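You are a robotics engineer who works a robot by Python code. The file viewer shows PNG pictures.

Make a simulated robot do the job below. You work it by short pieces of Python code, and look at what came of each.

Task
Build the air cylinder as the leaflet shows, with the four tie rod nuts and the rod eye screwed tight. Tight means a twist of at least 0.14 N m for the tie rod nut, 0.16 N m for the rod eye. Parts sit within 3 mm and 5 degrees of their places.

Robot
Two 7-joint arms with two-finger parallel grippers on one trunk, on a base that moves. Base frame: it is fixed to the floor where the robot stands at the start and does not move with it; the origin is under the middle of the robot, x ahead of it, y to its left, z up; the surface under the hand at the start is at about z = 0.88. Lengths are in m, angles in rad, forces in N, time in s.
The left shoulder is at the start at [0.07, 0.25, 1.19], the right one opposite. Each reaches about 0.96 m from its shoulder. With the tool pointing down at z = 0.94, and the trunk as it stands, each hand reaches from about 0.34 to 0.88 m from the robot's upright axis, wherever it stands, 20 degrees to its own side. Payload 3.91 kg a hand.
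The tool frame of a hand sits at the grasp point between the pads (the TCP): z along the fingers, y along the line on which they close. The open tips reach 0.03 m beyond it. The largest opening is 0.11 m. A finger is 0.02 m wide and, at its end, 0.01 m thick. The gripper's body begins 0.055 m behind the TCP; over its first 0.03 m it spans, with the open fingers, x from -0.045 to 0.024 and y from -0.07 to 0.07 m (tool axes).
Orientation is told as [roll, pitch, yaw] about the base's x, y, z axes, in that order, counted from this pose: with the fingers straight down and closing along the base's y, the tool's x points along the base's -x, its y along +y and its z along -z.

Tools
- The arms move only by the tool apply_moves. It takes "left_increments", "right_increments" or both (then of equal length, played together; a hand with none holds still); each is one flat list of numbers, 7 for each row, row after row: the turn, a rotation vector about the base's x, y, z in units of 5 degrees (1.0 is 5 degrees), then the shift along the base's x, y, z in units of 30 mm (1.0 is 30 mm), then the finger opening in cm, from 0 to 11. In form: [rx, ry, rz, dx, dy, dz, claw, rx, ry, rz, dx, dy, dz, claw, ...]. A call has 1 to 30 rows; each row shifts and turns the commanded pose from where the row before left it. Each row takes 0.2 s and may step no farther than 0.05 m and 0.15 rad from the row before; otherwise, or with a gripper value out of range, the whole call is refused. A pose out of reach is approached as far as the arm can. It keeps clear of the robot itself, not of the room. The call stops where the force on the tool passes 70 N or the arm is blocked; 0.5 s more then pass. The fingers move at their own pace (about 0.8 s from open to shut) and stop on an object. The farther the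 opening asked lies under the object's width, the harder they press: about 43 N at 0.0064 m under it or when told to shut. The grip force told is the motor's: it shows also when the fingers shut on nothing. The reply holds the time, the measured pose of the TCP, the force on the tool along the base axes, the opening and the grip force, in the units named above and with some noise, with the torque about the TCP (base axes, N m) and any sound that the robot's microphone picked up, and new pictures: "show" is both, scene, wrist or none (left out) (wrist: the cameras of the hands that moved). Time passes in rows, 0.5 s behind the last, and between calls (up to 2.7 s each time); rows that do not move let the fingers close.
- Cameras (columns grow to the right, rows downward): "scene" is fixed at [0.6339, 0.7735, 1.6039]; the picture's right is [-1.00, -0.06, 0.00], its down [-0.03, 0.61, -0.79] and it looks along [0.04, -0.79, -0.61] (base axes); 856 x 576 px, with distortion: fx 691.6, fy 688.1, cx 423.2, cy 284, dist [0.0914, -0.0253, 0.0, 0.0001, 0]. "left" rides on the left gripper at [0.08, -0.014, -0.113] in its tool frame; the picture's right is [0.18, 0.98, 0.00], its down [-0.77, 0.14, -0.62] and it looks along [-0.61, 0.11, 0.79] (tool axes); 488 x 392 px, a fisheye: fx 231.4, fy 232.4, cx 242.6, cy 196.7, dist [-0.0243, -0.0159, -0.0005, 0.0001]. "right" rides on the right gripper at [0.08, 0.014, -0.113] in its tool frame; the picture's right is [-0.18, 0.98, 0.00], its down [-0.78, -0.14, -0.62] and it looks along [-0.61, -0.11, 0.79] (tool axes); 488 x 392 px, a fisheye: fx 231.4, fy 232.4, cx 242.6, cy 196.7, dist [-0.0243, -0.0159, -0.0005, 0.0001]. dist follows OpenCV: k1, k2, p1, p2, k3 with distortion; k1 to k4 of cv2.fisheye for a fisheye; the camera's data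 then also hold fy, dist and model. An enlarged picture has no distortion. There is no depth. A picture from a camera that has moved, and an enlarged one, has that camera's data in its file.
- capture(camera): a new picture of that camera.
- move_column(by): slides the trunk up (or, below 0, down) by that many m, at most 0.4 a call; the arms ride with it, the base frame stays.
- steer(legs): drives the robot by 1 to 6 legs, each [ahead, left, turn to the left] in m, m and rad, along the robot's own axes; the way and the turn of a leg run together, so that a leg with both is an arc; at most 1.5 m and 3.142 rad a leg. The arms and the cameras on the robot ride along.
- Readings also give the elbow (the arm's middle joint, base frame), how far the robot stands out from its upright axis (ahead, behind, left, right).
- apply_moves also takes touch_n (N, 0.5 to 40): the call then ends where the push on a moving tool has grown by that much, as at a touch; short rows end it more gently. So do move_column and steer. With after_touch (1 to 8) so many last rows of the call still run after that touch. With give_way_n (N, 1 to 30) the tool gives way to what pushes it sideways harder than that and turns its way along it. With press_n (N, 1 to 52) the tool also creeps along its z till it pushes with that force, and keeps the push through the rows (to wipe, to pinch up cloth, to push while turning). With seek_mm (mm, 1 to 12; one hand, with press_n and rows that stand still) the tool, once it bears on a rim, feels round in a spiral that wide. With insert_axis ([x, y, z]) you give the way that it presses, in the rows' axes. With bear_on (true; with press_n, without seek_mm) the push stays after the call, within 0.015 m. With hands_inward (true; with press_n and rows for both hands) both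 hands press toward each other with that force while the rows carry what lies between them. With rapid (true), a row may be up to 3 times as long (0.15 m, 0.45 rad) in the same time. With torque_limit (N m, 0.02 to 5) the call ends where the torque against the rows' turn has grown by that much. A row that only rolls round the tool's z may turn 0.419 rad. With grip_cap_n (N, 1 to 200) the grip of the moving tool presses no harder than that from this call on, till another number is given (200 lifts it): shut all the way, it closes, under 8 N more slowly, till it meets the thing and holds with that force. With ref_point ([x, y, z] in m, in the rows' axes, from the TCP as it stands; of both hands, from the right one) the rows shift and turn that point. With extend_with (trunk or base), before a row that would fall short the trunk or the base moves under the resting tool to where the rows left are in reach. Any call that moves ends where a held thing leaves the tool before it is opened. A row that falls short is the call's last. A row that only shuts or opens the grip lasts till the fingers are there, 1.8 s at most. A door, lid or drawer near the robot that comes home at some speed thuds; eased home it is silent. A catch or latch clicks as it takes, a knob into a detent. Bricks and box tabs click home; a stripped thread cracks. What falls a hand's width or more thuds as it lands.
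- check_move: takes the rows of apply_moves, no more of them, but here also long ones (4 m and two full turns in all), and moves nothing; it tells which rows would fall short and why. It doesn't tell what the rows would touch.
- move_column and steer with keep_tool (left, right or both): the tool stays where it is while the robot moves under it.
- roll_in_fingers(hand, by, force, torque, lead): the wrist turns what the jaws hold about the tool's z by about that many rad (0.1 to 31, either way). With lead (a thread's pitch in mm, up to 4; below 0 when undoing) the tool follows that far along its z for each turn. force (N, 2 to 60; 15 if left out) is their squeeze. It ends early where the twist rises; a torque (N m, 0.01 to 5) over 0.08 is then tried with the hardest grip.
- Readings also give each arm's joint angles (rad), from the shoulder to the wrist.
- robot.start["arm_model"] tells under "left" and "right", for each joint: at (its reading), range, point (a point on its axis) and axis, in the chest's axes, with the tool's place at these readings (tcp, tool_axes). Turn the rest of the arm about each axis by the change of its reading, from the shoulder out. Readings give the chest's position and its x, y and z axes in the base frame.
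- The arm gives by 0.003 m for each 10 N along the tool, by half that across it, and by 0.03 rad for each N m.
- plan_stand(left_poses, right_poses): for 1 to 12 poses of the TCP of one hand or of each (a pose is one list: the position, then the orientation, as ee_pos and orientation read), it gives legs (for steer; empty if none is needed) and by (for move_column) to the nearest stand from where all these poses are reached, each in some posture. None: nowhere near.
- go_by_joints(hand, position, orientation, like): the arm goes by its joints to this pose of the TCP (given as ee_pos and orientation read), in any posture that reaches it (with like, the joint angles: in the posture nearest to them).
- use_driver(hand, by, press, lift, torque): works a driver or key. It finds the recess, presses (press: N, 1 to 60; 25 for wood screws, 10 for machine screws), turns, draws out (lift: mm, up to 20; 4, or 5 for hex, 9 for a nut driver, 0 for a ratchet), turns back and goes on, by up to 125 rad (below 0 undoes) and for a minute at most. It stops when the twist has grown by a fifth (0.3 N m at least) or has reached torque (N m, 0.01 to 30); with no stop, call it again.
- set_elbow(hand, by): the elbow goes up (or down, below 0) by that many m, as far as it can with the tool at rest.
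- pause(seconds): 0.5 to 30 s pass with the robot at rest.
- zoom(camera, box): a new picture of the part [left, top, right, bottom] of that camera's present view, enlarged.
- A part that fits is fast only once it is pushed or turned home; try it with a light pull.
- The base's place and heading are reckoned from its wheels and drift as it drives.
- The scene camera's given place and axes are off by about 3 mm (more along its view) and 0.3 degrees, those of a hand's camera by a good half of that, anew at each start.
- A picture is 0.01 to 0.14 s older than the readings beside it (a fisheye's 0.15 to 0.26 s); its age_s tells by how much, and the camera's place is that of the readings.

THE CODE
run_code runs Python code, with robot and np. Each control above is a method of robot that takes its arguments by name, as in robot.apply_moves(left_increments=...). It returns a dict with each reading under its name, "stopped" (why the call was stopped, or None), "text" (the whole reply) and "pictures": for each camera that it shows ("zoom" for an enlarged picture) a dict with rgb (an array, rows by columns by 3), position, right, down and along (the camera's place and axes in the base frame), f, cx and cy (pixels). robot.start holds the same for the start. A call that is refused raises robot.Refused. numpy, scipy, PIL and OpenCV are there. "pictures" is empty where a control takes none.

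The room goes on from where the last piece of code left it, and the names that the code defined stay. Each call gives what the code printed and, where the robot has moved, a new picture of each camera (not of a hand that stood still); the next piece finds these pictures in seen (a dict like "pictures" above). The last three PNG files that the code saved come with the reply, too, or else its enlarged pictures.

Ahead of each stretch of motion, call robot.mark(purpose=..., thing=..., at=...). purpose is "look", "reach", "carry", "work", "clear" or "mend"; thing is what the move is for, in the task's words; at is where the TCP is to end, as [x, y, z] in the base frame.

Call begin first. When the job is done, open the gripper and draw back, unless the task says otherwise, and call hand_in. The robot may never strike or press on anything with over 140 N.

Request:
begin()

```text
The code runs in /workdir/runs/start0.
time_s: 0.0
left_ee_pos: [0.5437, 0.1941, 1.2585]
left_orientation: [-0.001, 0.001, -0.001]
left_ft_force: [-0.7, -0.1, -0.4]
left_torque: [0.0, 0.0, -0.02]
left_grip_width: 0.1101
left_finger_force: 0.1
left_joint angles: [1.861, 0.677, -1.265, 1.696, -1.262, 2.011, -2.018]
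left_elbow: [0.3796, 0.487, 1.2897]
right_ee_pos: [0.4576, -0.2039, 1.1969]
right_orientation: [0.0, 0.001, 0.001]
right_ft_force: [-0.2, -0.5, -0.1]
right_torque: [0.01, 0.01, -0.02]
right_grip_width: 0.1101
right_finger_force: 0.1
right_joint angles: [1.66, 0.796, -1.094, 2.054, -1.243, 2.011, -1.796]
right_elbow: [0.3602, -0.5217, 1.2239]
trunk travel left (down, up): [-0.625, 0.315]
robot x, y, heading: [-0.0013, 0.0044, -0.006]
stands out: [0.598, 0.29, 0.567, 0.604]
chest position: [0.0045, 0.0001, 1.1895]
chest axes: [[1.0, 0.0, -0.0039], [0.0, 1.0, 0.0001], [0.0039, -0.0001, 1.0]]
at 0 s; pictures: scene, right, left
```

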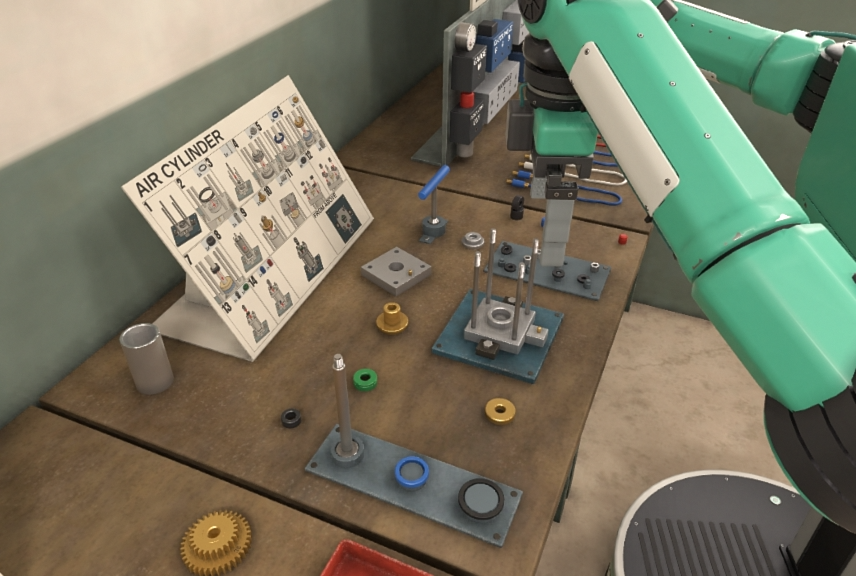

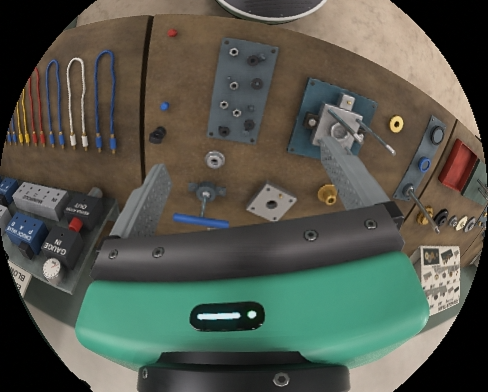

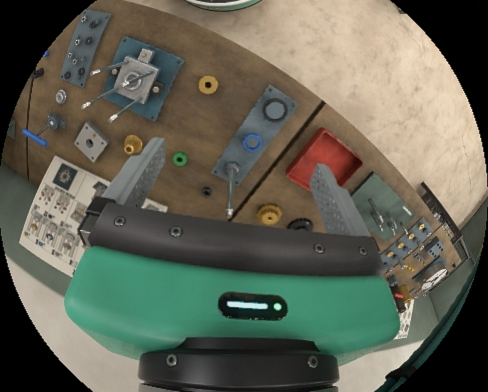

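```python
from PIL import Image
import cv2
def sv(p,name,scale=1):
    im=Image.fromarray(p['rgb'] if isinstance(p,dict) else p)
    if scale!=1: im=im.resize((int(im.width*scale),int(im.height*scale)),Image.LANCZOS)
    im.save(name)
print(robot.start.keys())
print(robot.start['arm_model'])
r=robot.zoom(camera='scene',box=[110,65,390,365])
print(r['text'])
z=r['pictures']['zoom']
print({k:(v if k!='rgb' else v.shape) for k,v in z.items()})
sv(z,'leaf.png')
```

```text
dict_keys(['stopped', 'text', 'time_s', 'left_ee_pos', 'left_orientation', 'left_ft_force', 'left_torque', 'left_grip_width', 'left_finger_force', 'left_joint angles', 'left_elbow', 'right_ee_pos', 'right_orientation', 'right_ft_force', 'right_torque', 'right_grip_width', 'right_finger_force', 'right_joint angles', 'right_elbow', 'trunk travel left (down, up)', 'robot x, y, heading', 'stands out', 'chest position', 'chest axes', 'pictures', 'arm_model'])
{'left': {'at': [1.8607, 0.67701, -1.26589, 1.69559, -1.261, 2.01062, -2.01725], 'range': [[-1.15192, 2.96706], [-0.40143, 2.56563], [-2.56563, 2.56563], [0.03491, 2.51327], [-2.86234, 2.86234], [-2.00713, 2.00713], [-3.00197, 3.00197]], 'point': [[0.0654, 0.1745, 0.0006], [0.0654, 0.2501, 0.0006], [0.1549, 0.3253, 0.0276], [0.3735, 0.4859, 0.1], [0.4355, 0.3999, 0.1564], [0.5332, 0.1947, 0.2643], [0.5336, 0.1946, 0.2093]], 'axis': [[0.0, -1.0, 0.0001], [-0.2895, 0.0001, 0.9572], [-0.7461, -0.6265, -0.2256], [0.4562, -0.2341, -0.8585], [-0.3884, 0.8156, -0.4288], [0.9016, 0.4325, 0.0061], [-0.0069, 0.0003, 1.0]], 'slides': [False, False, False, False, False, False, False], 'tcp': [0.5345, 0.1946, 0.0743], 'tool_axes': [[-1.0, -0.0008, -0.0069], [-0.0008, 1.0, -0.0003], [0.0069, -0.0003, -1.0]]}, 'right': {'at': [1.65981, 0.79622, -1.09415, 2.05443, -1.24337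, 2.00992, -1.79525], 'range': [[-1.15192, 2.96706], [-0.40143, 2.56563], [-2.56563, 2.56563], [0.03491, 2.51327], [-2.86234, 2.86234], [-2.00713, 2.00713], [-3.00197, 3.00197]], 'point': [[0.0654, -0.1743, 0.0006], [0.0654, -0.2499, 0.0006], [0.1489, -0.3356, 0.0084], [0.3557, -0.5233, 0.0369], [0.397, -0.4257, 0.0933], [0.447, -0.2037, 0.2006], [0.4473, -0.2037, 0.1456]], 'axis': [[0.0, -1.0, 0.0001], [0.0927, -0.0001, -0.9957], [0.6964, -0.7148, 0.0649], [-0.4089, -0.3208, 0.8544], [0.1985, 0.8825, 0.4263], [-0.9749, 0.2224, -0.0066], [0.0067, -0.0002, -1.0]], 'slides': [False, False, False, False, False, False, False], 'tcp': [0.4482, -0.2037, 0.0106], 'tool_axes': [[-1.0, -0.0001, -0.0067], [-0.0001, 1.0, -0.0002], [0.0067, -0.0002, -1.0]]}}
1.92 times; it has an f, cx and cy of its own
{'position': array([0.6339, 0.7735, 1.6039]), 'right': array([-0.9985, -0.0551,  0.    ]), 'down': array([-0.0336,  0.6093, -0.7922]), 'along': array([ 0.0436, -0.791 , -0.6102]), 'f': 1327.9, 'cx': 754.9, 'cy': 418.8, 'age_s': 0.02, 'rgb': (575, 856, 3)}
at 0 s; pictures: leaf.png
```

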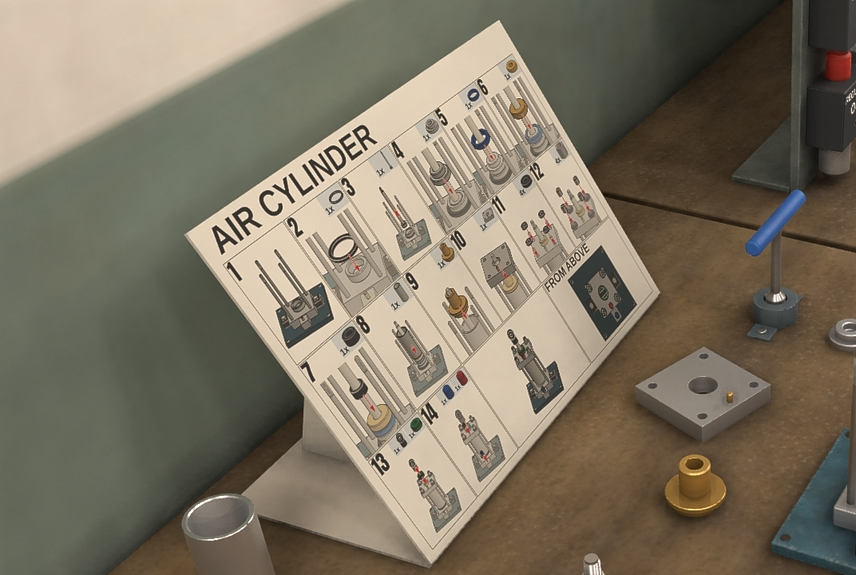

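```python
def ray(p,u,v):
    if 'dist' in p and p.get('dist') is not None:
        K=np.array([[p['f'],0,p['cx']],[0,p.get('fy',p['f']),p['cy']],[0,0,1.]])
        pt=np.array([[[u,v]]],dtype=float)
        if 'fish' in str(p.get('model','')):
            q=cv2.fisheye.undistortPoints(pt,K,np.array(p['dist'],float).reshape(4,1))[0,0]
        else:
            q=cv2.undistortPoints(pt,K,np.array(p['dist'],float))[0,0]
    else:
        q=[(u-p['cx'])/p['f'],(v-p['cy'])/p.get('fy',p['f'])]
    d=q[0]*np.array(p['right'])+q[1]*np.array(p['down'])+np.array(p['along'])
    return np.array(p['position'],float),d/np.linalg.norm(d)
def proj(p,P):
    P=np.atleast_2d(np.array(P,float))-np.array(p['position'])
    c=np.stack([P@np.array(p['right']),P@np.array(p['down']),P@np.array(p['along'])],1)
    K=np.array([[p['f'],0,p['cx']],[0,p.get('fy',p['f']),p['cy']],[0,0,1.]])
    if 'dist' in p and p.get('dist') is not None:
        if 'fish' in str(p.get('model','')):
            r=np.hypot(c[:,0],c[:,1]); th=np.arctan2(r,c[:,2]); k=p['dist']
            td=th*(1+k[0]*th**2+k[1]*th**4+k[2]*th**6+k[3]*th**8)
            s=td/np.maximum(r,1e-12)
            return np.stack([K[0,0]*c[:,0]*s+K[0,2],K[1,1]*c[:,1]*s+K[1,2]],1)
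        return cv2.projectPoints(c.reshape(-1,1,3),np.zeros(3),np.zeros(3),K,np.array(p['dist'],float))[0][:,0]
    return np.stack([K[0,0]*c[:,0]/c[:,2]+K[0,2],K[1,1]*c[:,1]/c[:,2]+K[1,2]],1)
def onz(p,u,v,z):
    o,d=ray(p,u,v); return o+d*(z-o[2])/d[2]
def tri(*obs):
    A=np.zeros((3,3));b=np.zeros(3);R=[]
    for p,u,v in obs:
        o,d=ray(p,u,v);M=np.eye(3)-np.outer(d,d);A+=M;b+=M@o;R.append((o,M))
    X=np.linalg.solve(A,b)
    return X,[round(1000*np.linalg.norm(M@(X-o)),2) for o,M in R]
S0=robot.start['pictures']
for k,p in S0.items(): print(k,{a:(b if a!='rgb' else b.shape) for a,b in p.items()})
np.set_printoptions(precision=4,suppress=True,linewidth=160)
# leaflet corners in the zoom
zl=z
cs=[(186,234),(499,20),(659,294),(433,565)]
rays=[ray(zl,*c) for c in cs]
c2=onz(zl,659,294,0.882);c3=onz(zl,433,565,0.882)
print(c2,c3)
ex=(c2-c3);W=np.linalg.norm(ex);ex/=W
o,d=rays[0]; t=((c3-o)@ex)/(d@ex); c0=o+t*d
o,d=rays[1]; t=((c2-o)@ex)/(d@ex); c1=o+t*d
print(c0,c1,W,np.linalg.norm(c0-c3))
```

```text
scene {'position': array([0.6339, 0.7735, 1.6039]), 'right': array([-0.9985, -0.0551,  0.    ]), 'down': array([-0.0336,  0.6093, -0.7922]), 'along': array([ 0.0436, -0.791 , -0.6102]), 'f': 691.6, 'cx': 423.2, 'cy': 284.0, 'fy': 688.1, 'dist': array([ 0.0914, -0.0253,  0.    ,  0.0001,  0.    ]), 'model': 'radial', 'age_s': 0.02, 'rgb': (576, 856, 3)}
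right {'position': array([ 0.3783, -0.1896,  1.3094]), 'right': array([ 0.1784,  0.9839, -0.0012]), 'down': array([ 0.7762, -0.14  ,  0.6148]), 'along': array([ 0.6047, -0.1106, -0.7888]), 'f': 231.4, 'cx': 242.6, 'cy': 196.7, 'fy': 232.4, 'dist': array([-0.0243, -0.0159, -0.0005,  0.0001]), 'model': 'fisheye', 'age_s': 0.211, 'rgb': (392, 488, 3)}
left {'position': array([0.4649, 0.1786, 1.3719]), 'right': array([-1.810e-01,  9.834e-01,  3.000e-04]), 'down': array([0.7754, 0.1426, 0.6151]), 'along': array([ 0.6049,  0.1116, -0.7885]), 'f': 231.4, 'cx': 242.6, 'cy': 196.7, 'fy': 232.4, 'dist': array([-0.0243, -0.0159, -0.0005,  0.0001]), 'model': 'fisheye', 'age_s': 0.19, 'rgb': (392, 488, 3)}
[ 0.7941 -0.3641  0.882 ] [0.9257 0.038  0.882 ]
[ 1.0714 -0.0097  1.1444] [ 0.9364 -0.4108  1.1463] 0.4231516286591383 0.30390761445080416
at 0 s; pictures: none, as the robot has not moved
```

```python
quad=np.array([onz(zl,*cs[3],0.882)])
cs_sc=np.array([proj(S0['scene'],ray(zl,*c)[0]+ray(zl,*c)[1])[0] for c in cs])
def leafview(u0,v0,u1,v1,W=1400):
    # leaflet unit coords
    def P(u,v): return (c0*(1-u)+c1*u)*(1-v)+(c3*(1-u)+c2*u)*v
    px=proj(S0['scene'],[P(u0,v0),P(u1,v0),P(u1,v1),P(u0,v1)])
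    box=[int(px[:,0].min())-2,int(px[:,1].min())-2,int(px[:,0].max())+2,int(px[:,1].max())+2]
    zz=robot.zoom(camera='scene',box=box)['pictures']['zoom']
    src=proj(zz,[P(u0,v0),P(u1,v0),P(u1,v1),P(u0,v1)]).astype(np.float32)
    H=int(W*(v1-v0)*0.304/((u1-u0)*0.423))
    M=cv2.getPerspectiveTransform(src,np.float32([[0,0],[W,0],[W,H],[0,H]]))
    return cv2.warpPerspective(zz['rgb'],M,(W,H),flags=cv2.INTER_CUBIC)
sv(leafview(0,0.1,0.36,0.43,1200),'a.png')
sv(leafview(0.32,0.1,0.68,0.43,1200),'b.png')
sv(leafview(0.64,0.1,1,0.43,1200),'c.png')
```

```text
at 0 s; pictures: a.png, b.png, c.png
```

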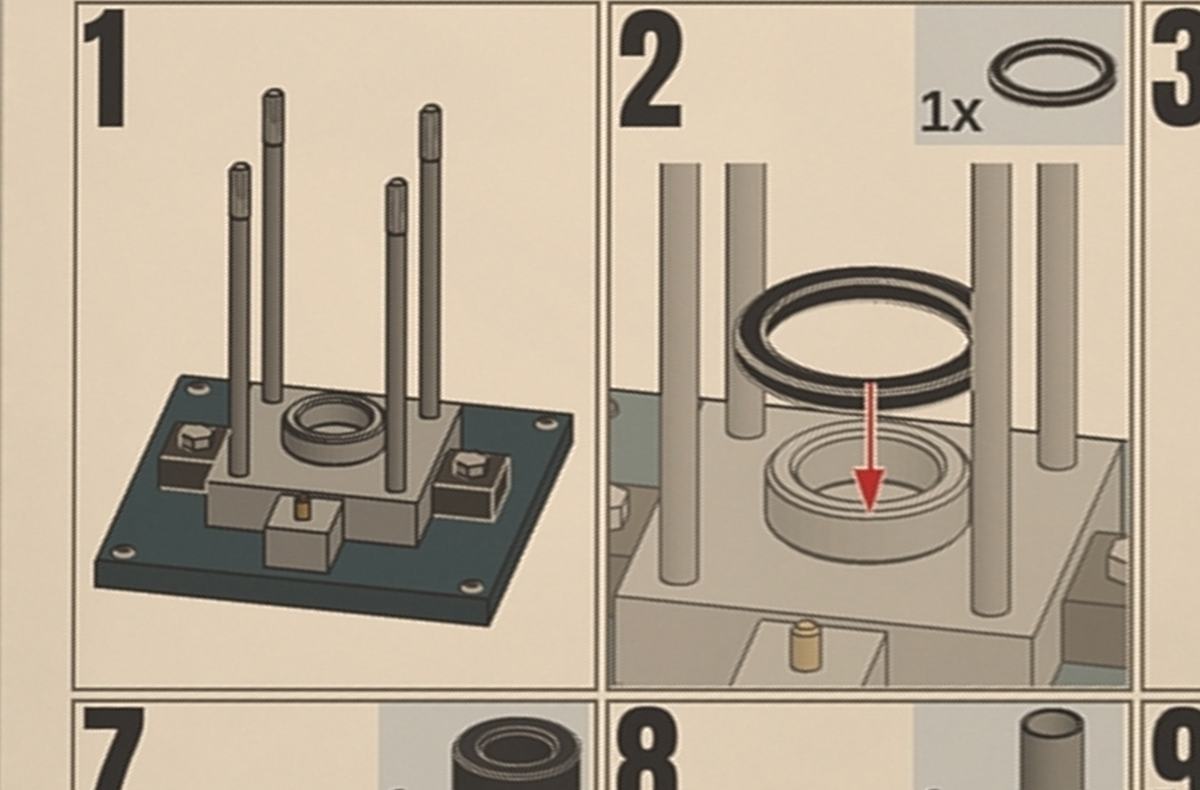

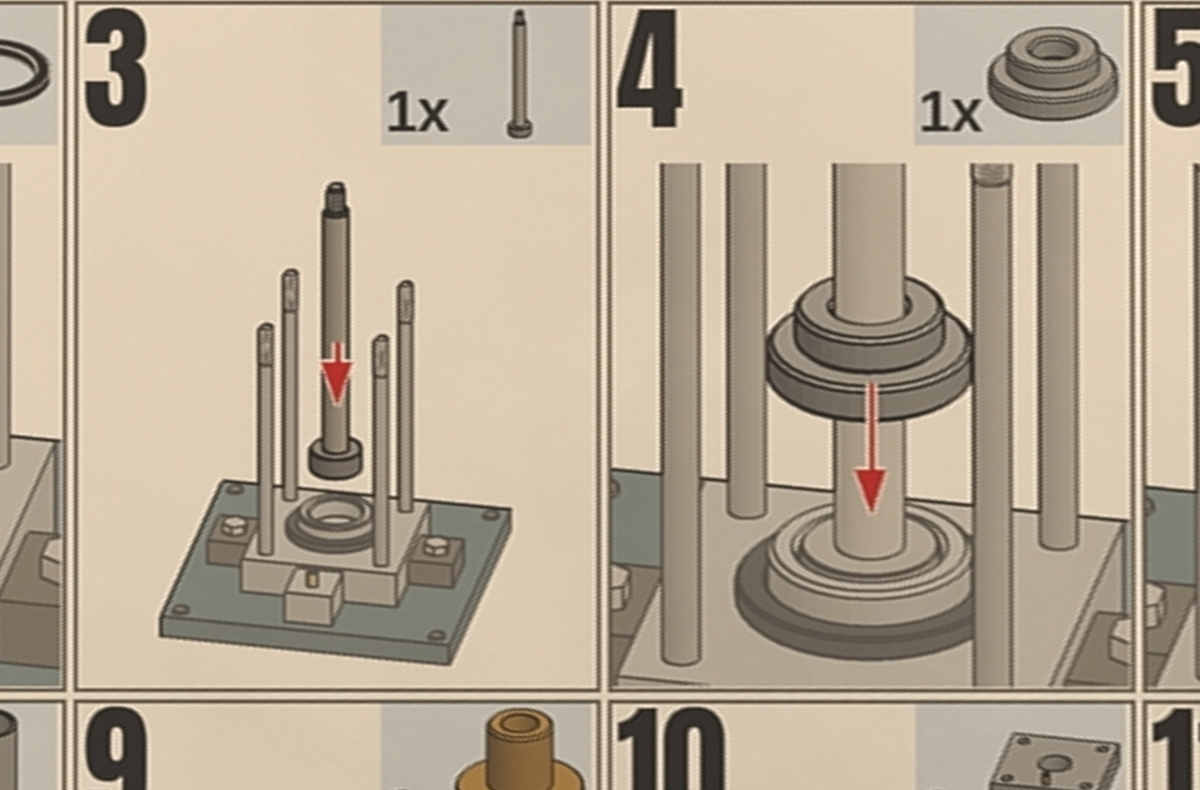

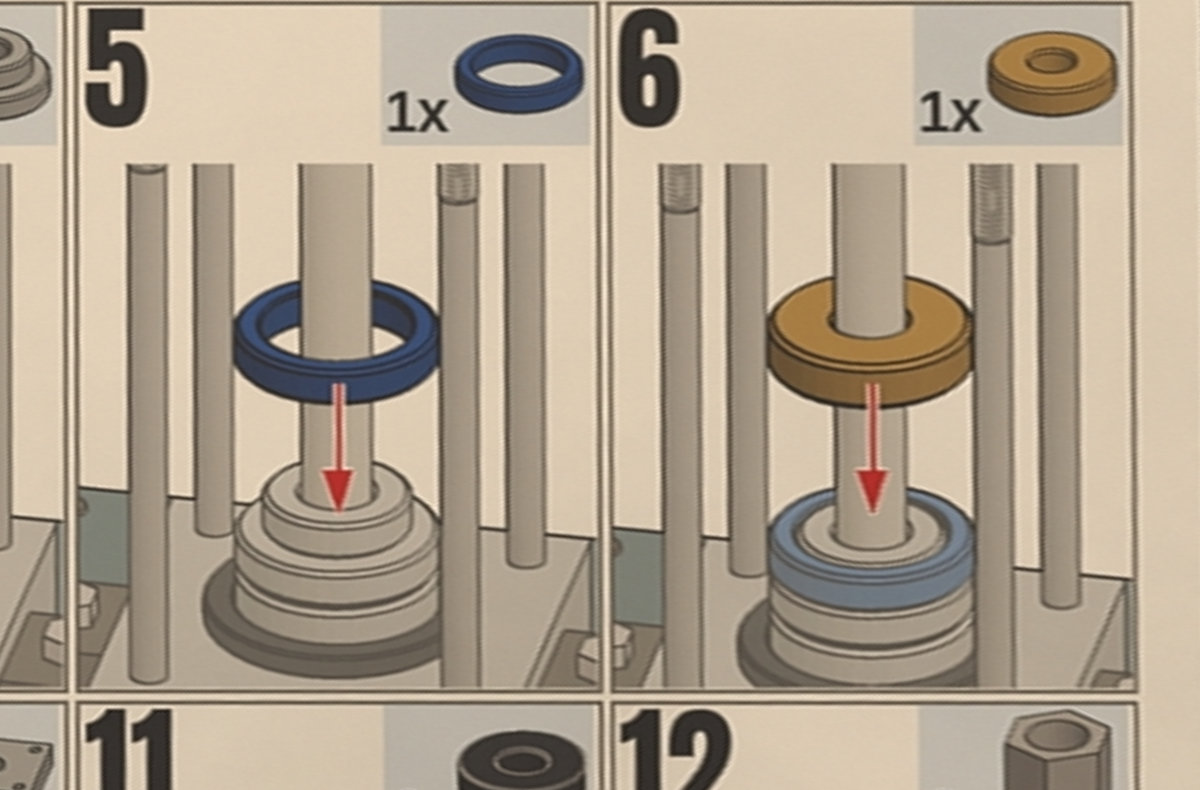

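```python
sv(leafview(0,0.38,0.36,0.72,1200),'a.png')
sv(leafview(0.32,0.38,0.68,0.72,1200),'b.png')
sv(leafview(0.64,0.38,1,0.72,1200),'c.png')
```

```text
at 0 s; pictures: a.png, b.png, c.png
```

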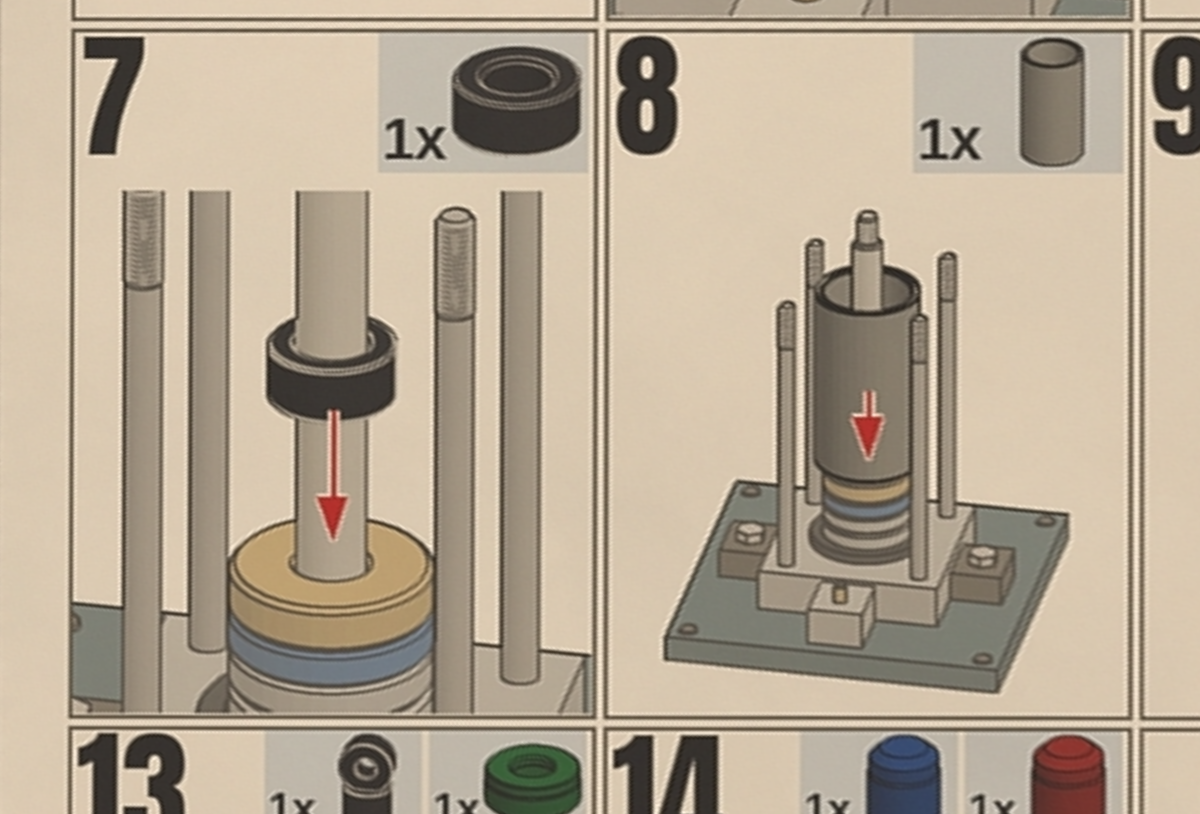

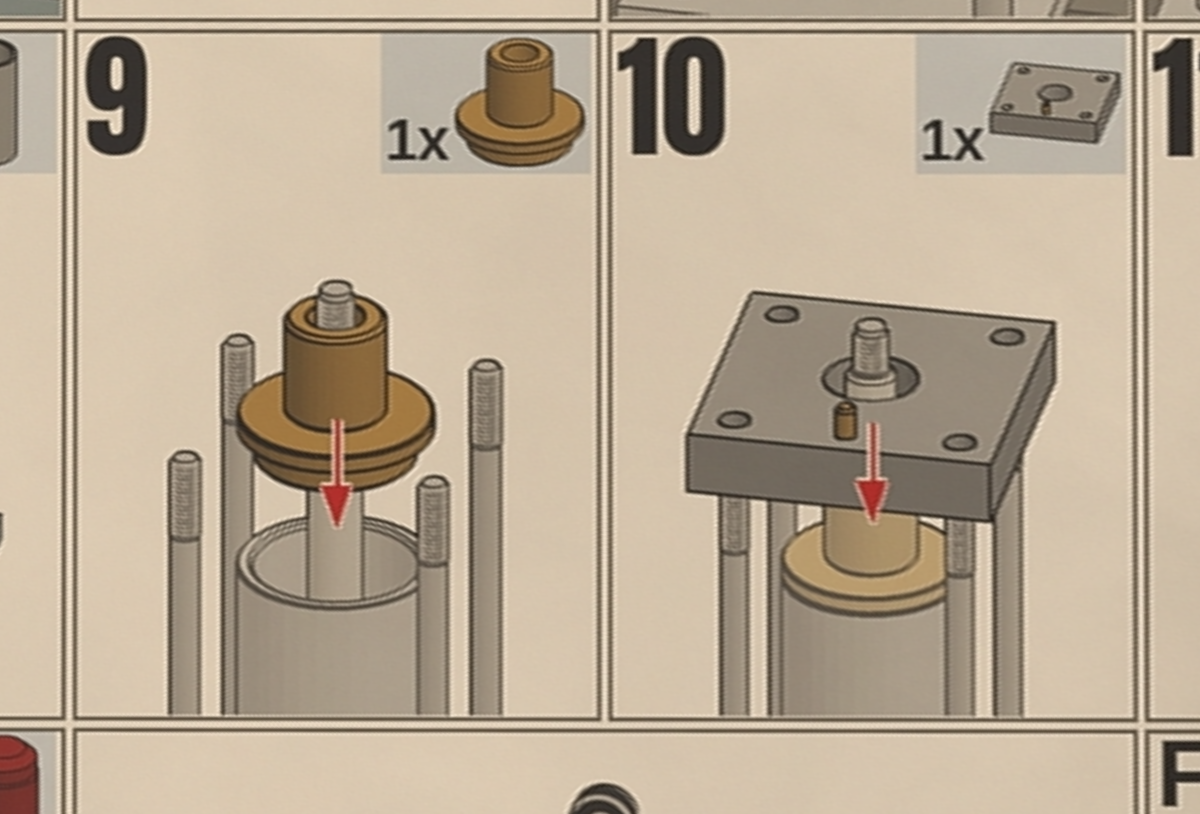

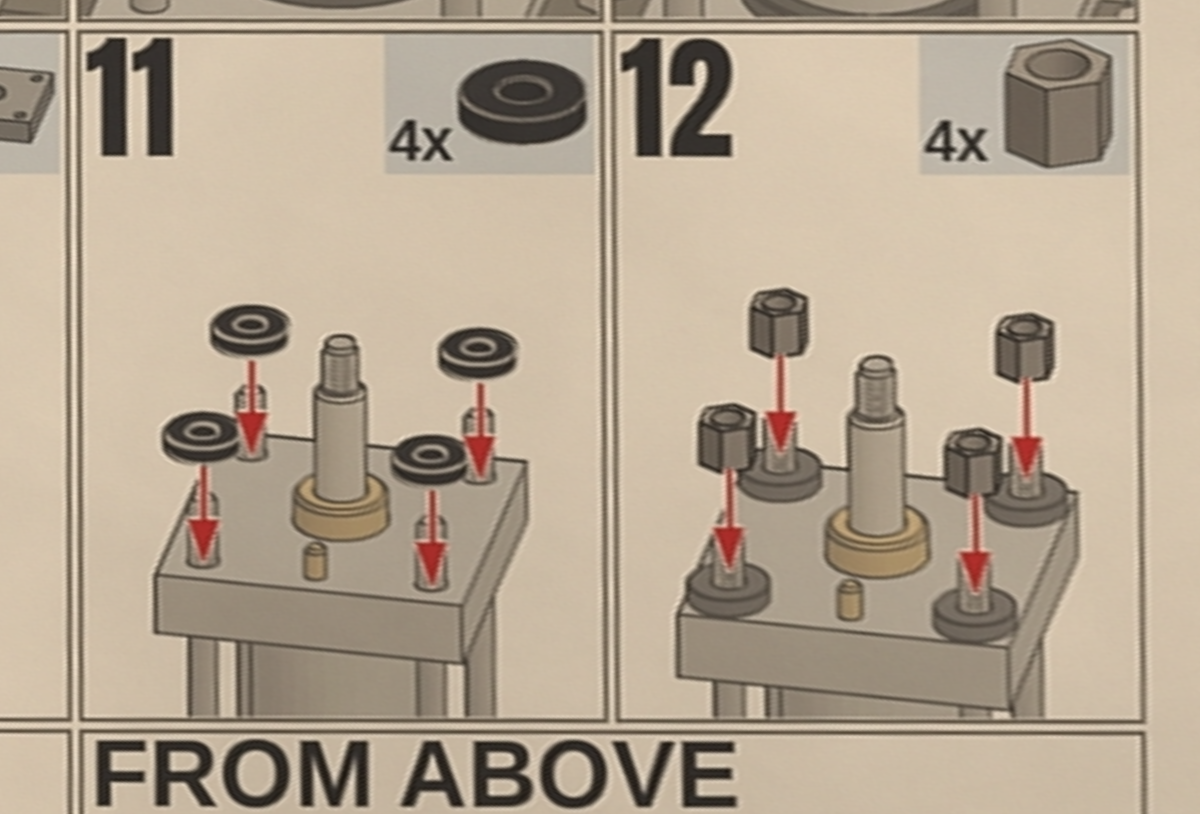

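```python
sv(leafview(0,0.67,0.36,1,1200),'a.png')
sv(leafview(0.32,0.67,0.68,1,1200),'b.png')
sv(leafview(0.64,0.67,1,1,1200),'c.png')
```

```text
at 0 s; pictures: a.png, b.png, c.png
```

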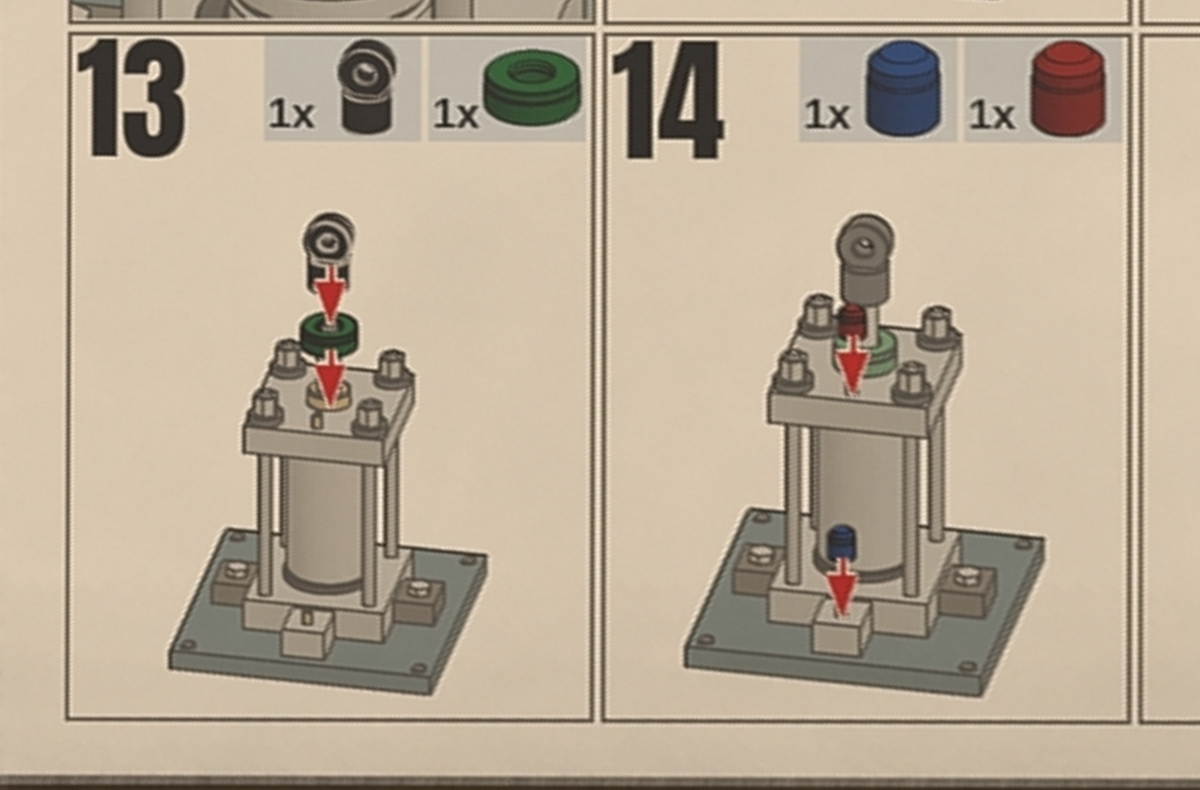

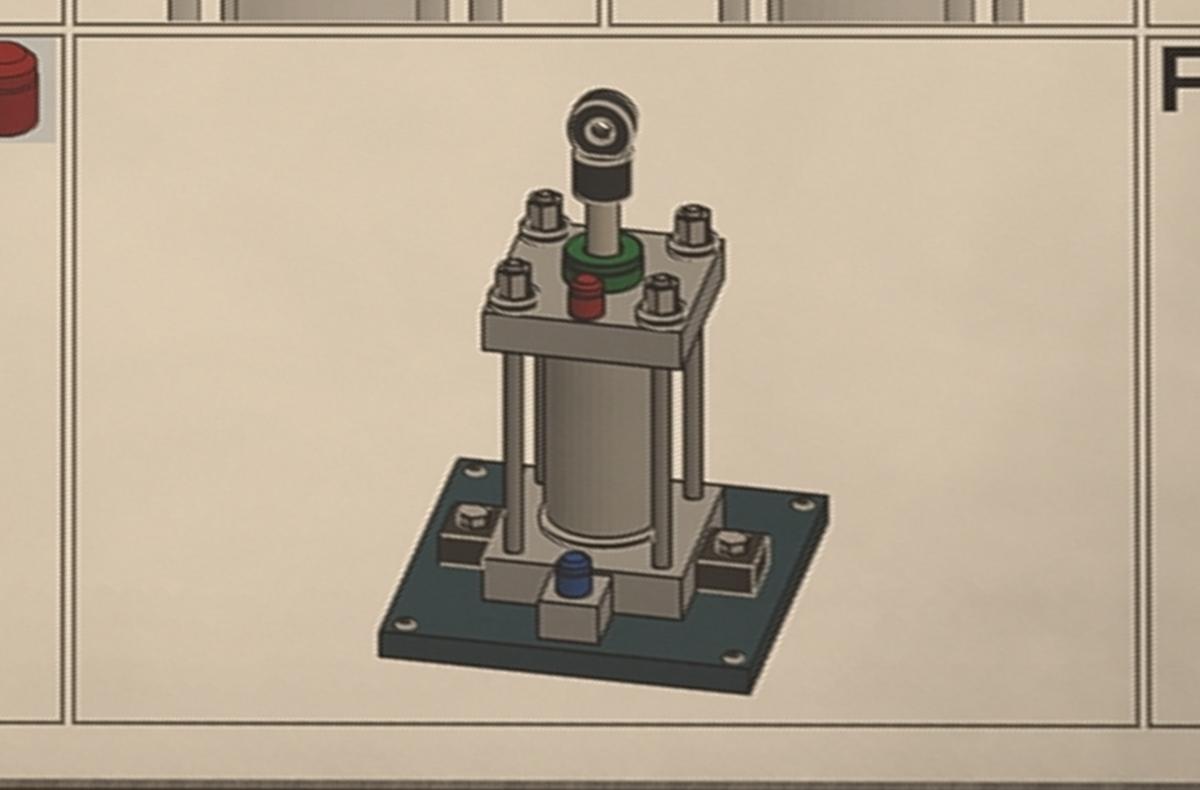

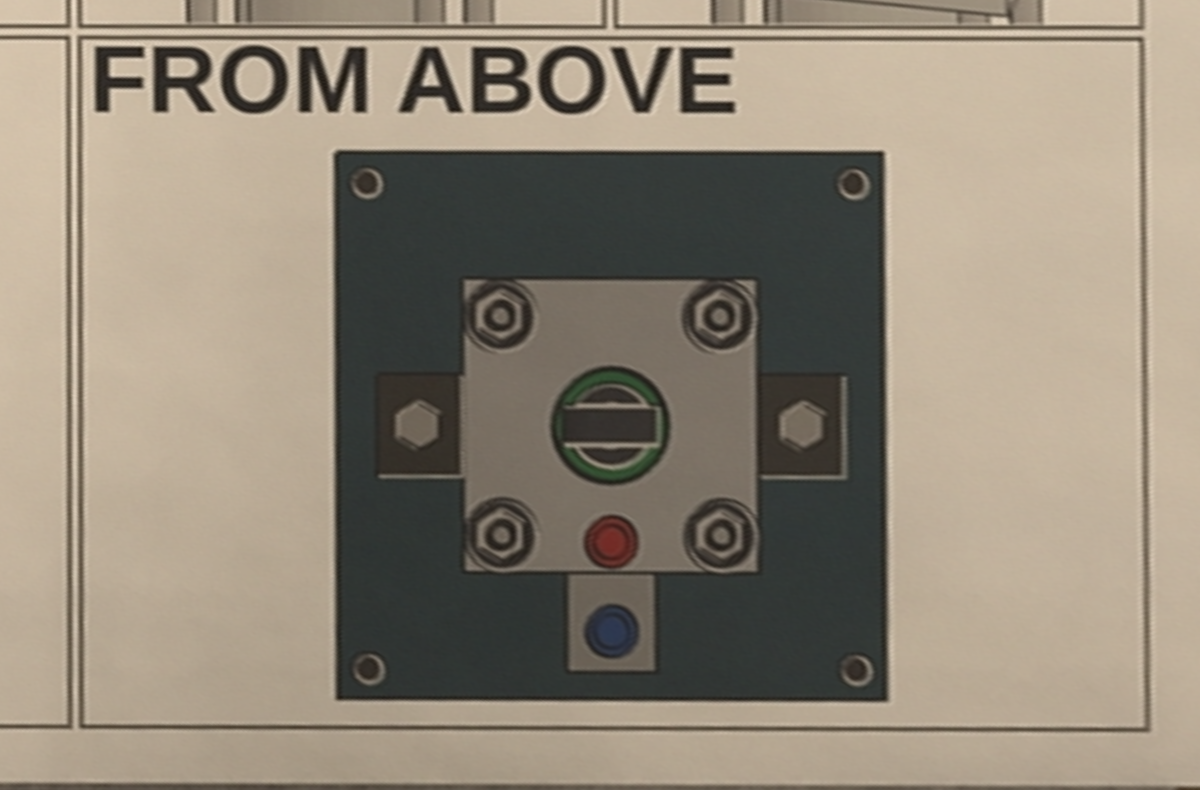

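```python
Z={}
def zm(cam,box,name=None,key=None):
    p=robot.zoom(camera=cam,box=[int(b) for b in box])['pictures']['zoom']
    if name: sv(p,name)
    if key: Z[key]=p
    return p
zm('scene',[400,215,620,395],'a.png','s_base')
zm('scene',[470,185,650,305],'b.png','s_tray')
zm('scene',[270,340,540,555],'c.png','s_tray2')
```

```text
at 0 s; pictures: a.png, b.png, c.png
```

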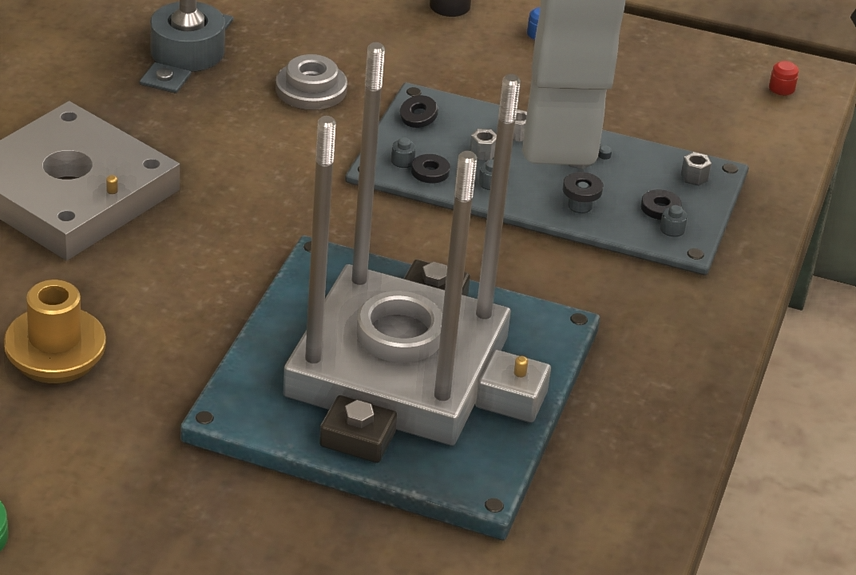

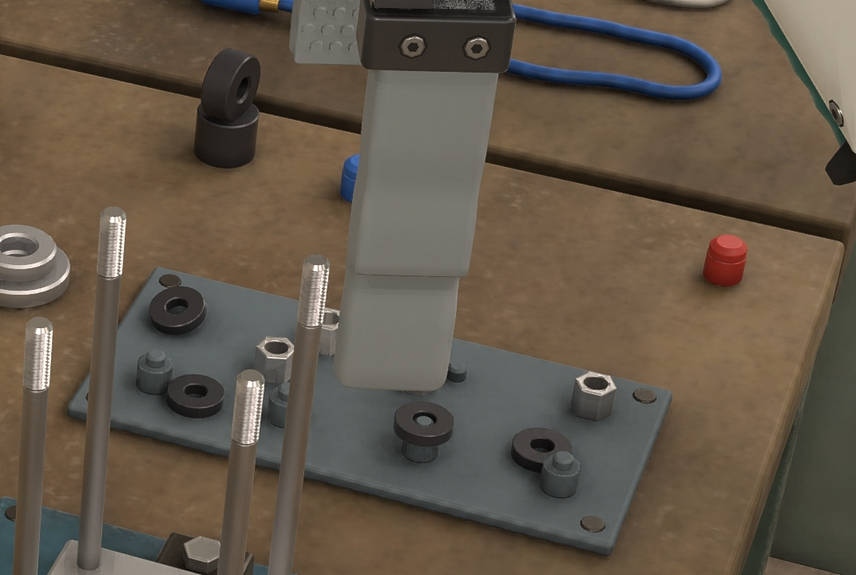

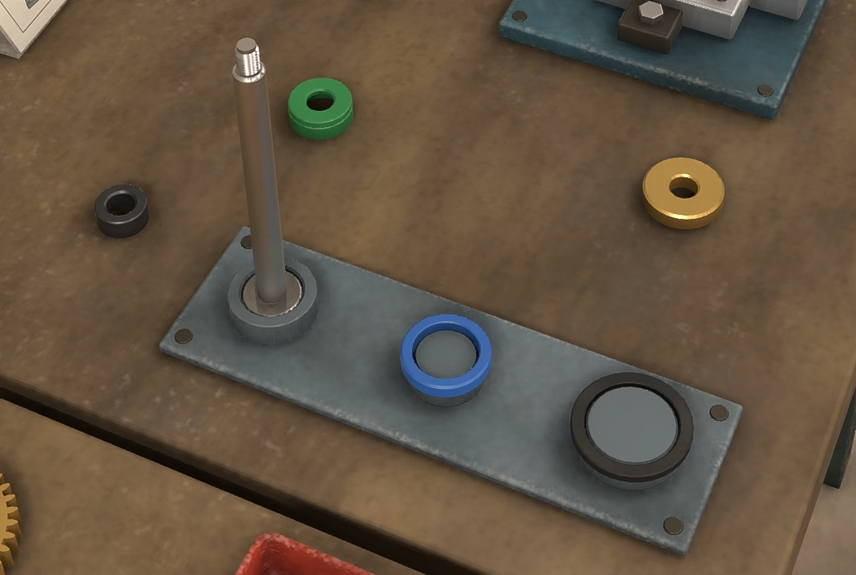

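```python
zm('right',[135,20,295,150],'a.png','r_tray')
zm('right',[165,135,345,240],'b.png','r_mid')
zm('right',[280,65,420,175],'c.png','r_base')
```

```text
at 0 s; pictures: a.png, b.png, c.png
```

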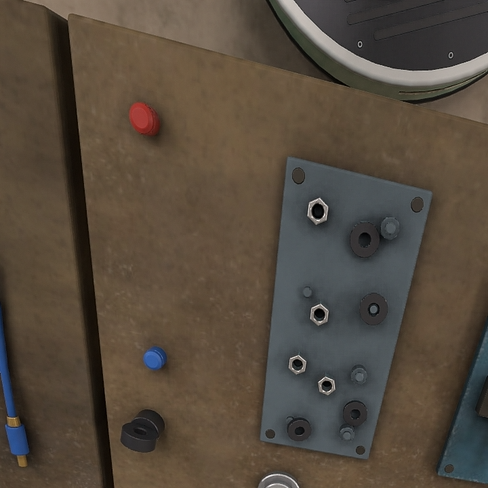

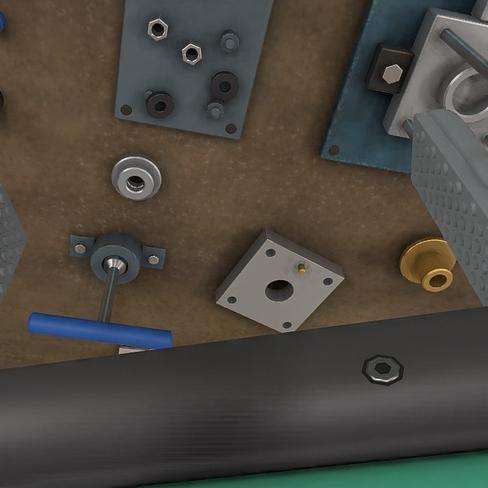

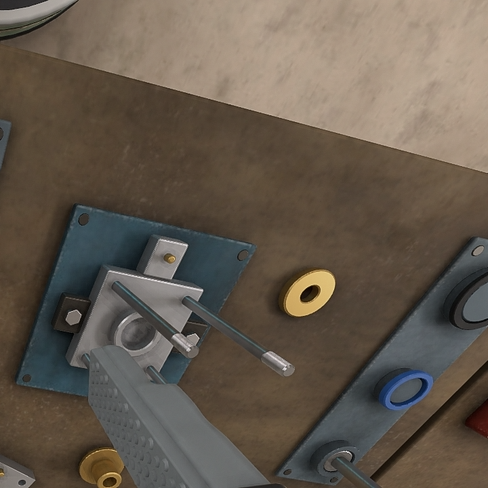

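```python
zm('scene',[460,40,660,280],'a.png','s_hand')
zm('scene',[490,140,620,275],'b.png','s_hand2')
zm('left',[60,20,240,180],'c.png','l_base')
```

```text
at 0 s; pictures: a.png, b.png, c.png
```

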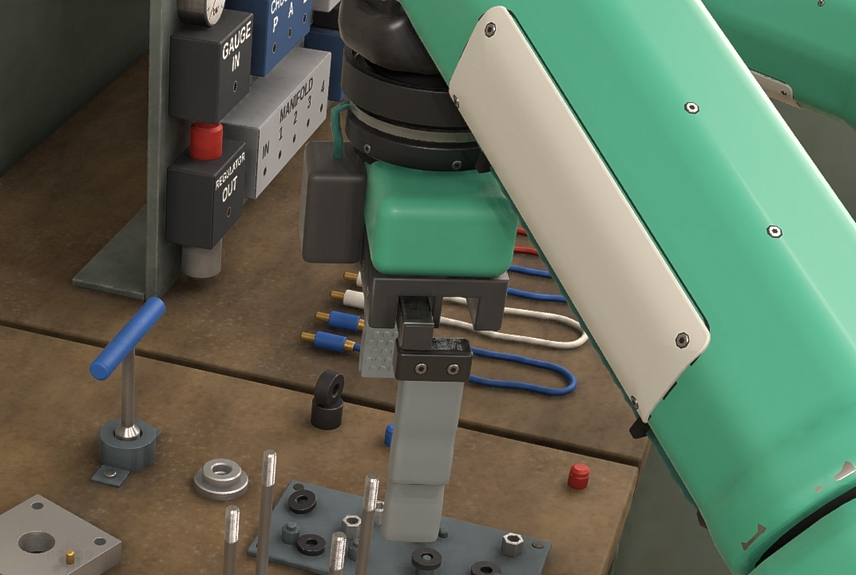

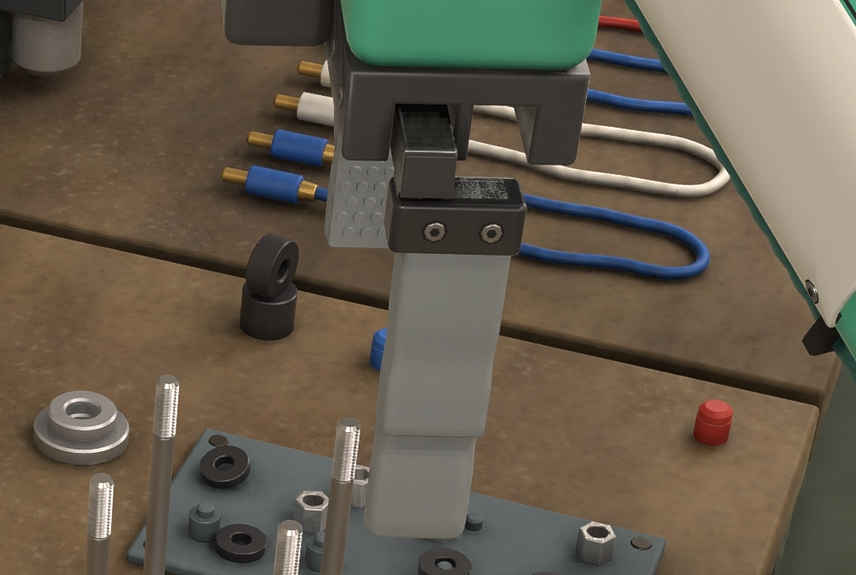

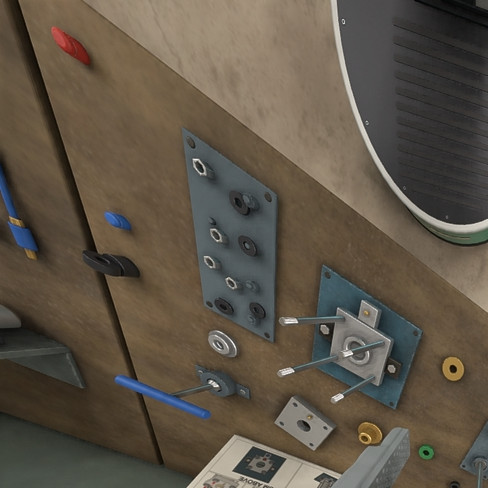

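```python
sv(zm('scene',[430,290,573,386],None,'s1'),'a.png',1.5)
sv(zm('scene',[440,220,583,316],None,'s2'),'b.png',1.5)
sv(zm('scene',[345,235,488,340],None,'s3'),'c.png',1.5)
for k in ['s1','s2','s3']: print(k,Z[k]['f'],Z[k]['cx'],Z[k]['cy'],Z[k]['rgb'].shape)
```

```text
s1 4126.3 -37.4 -35.8 (575, 856, 3)
s2 4122.9 -96.2 383.2 (575, 856, 3)
s3 3772.2 464.2 268.2 (575, 856, 3)
at 0 s; pictures: a.png, b.png, c.png
```

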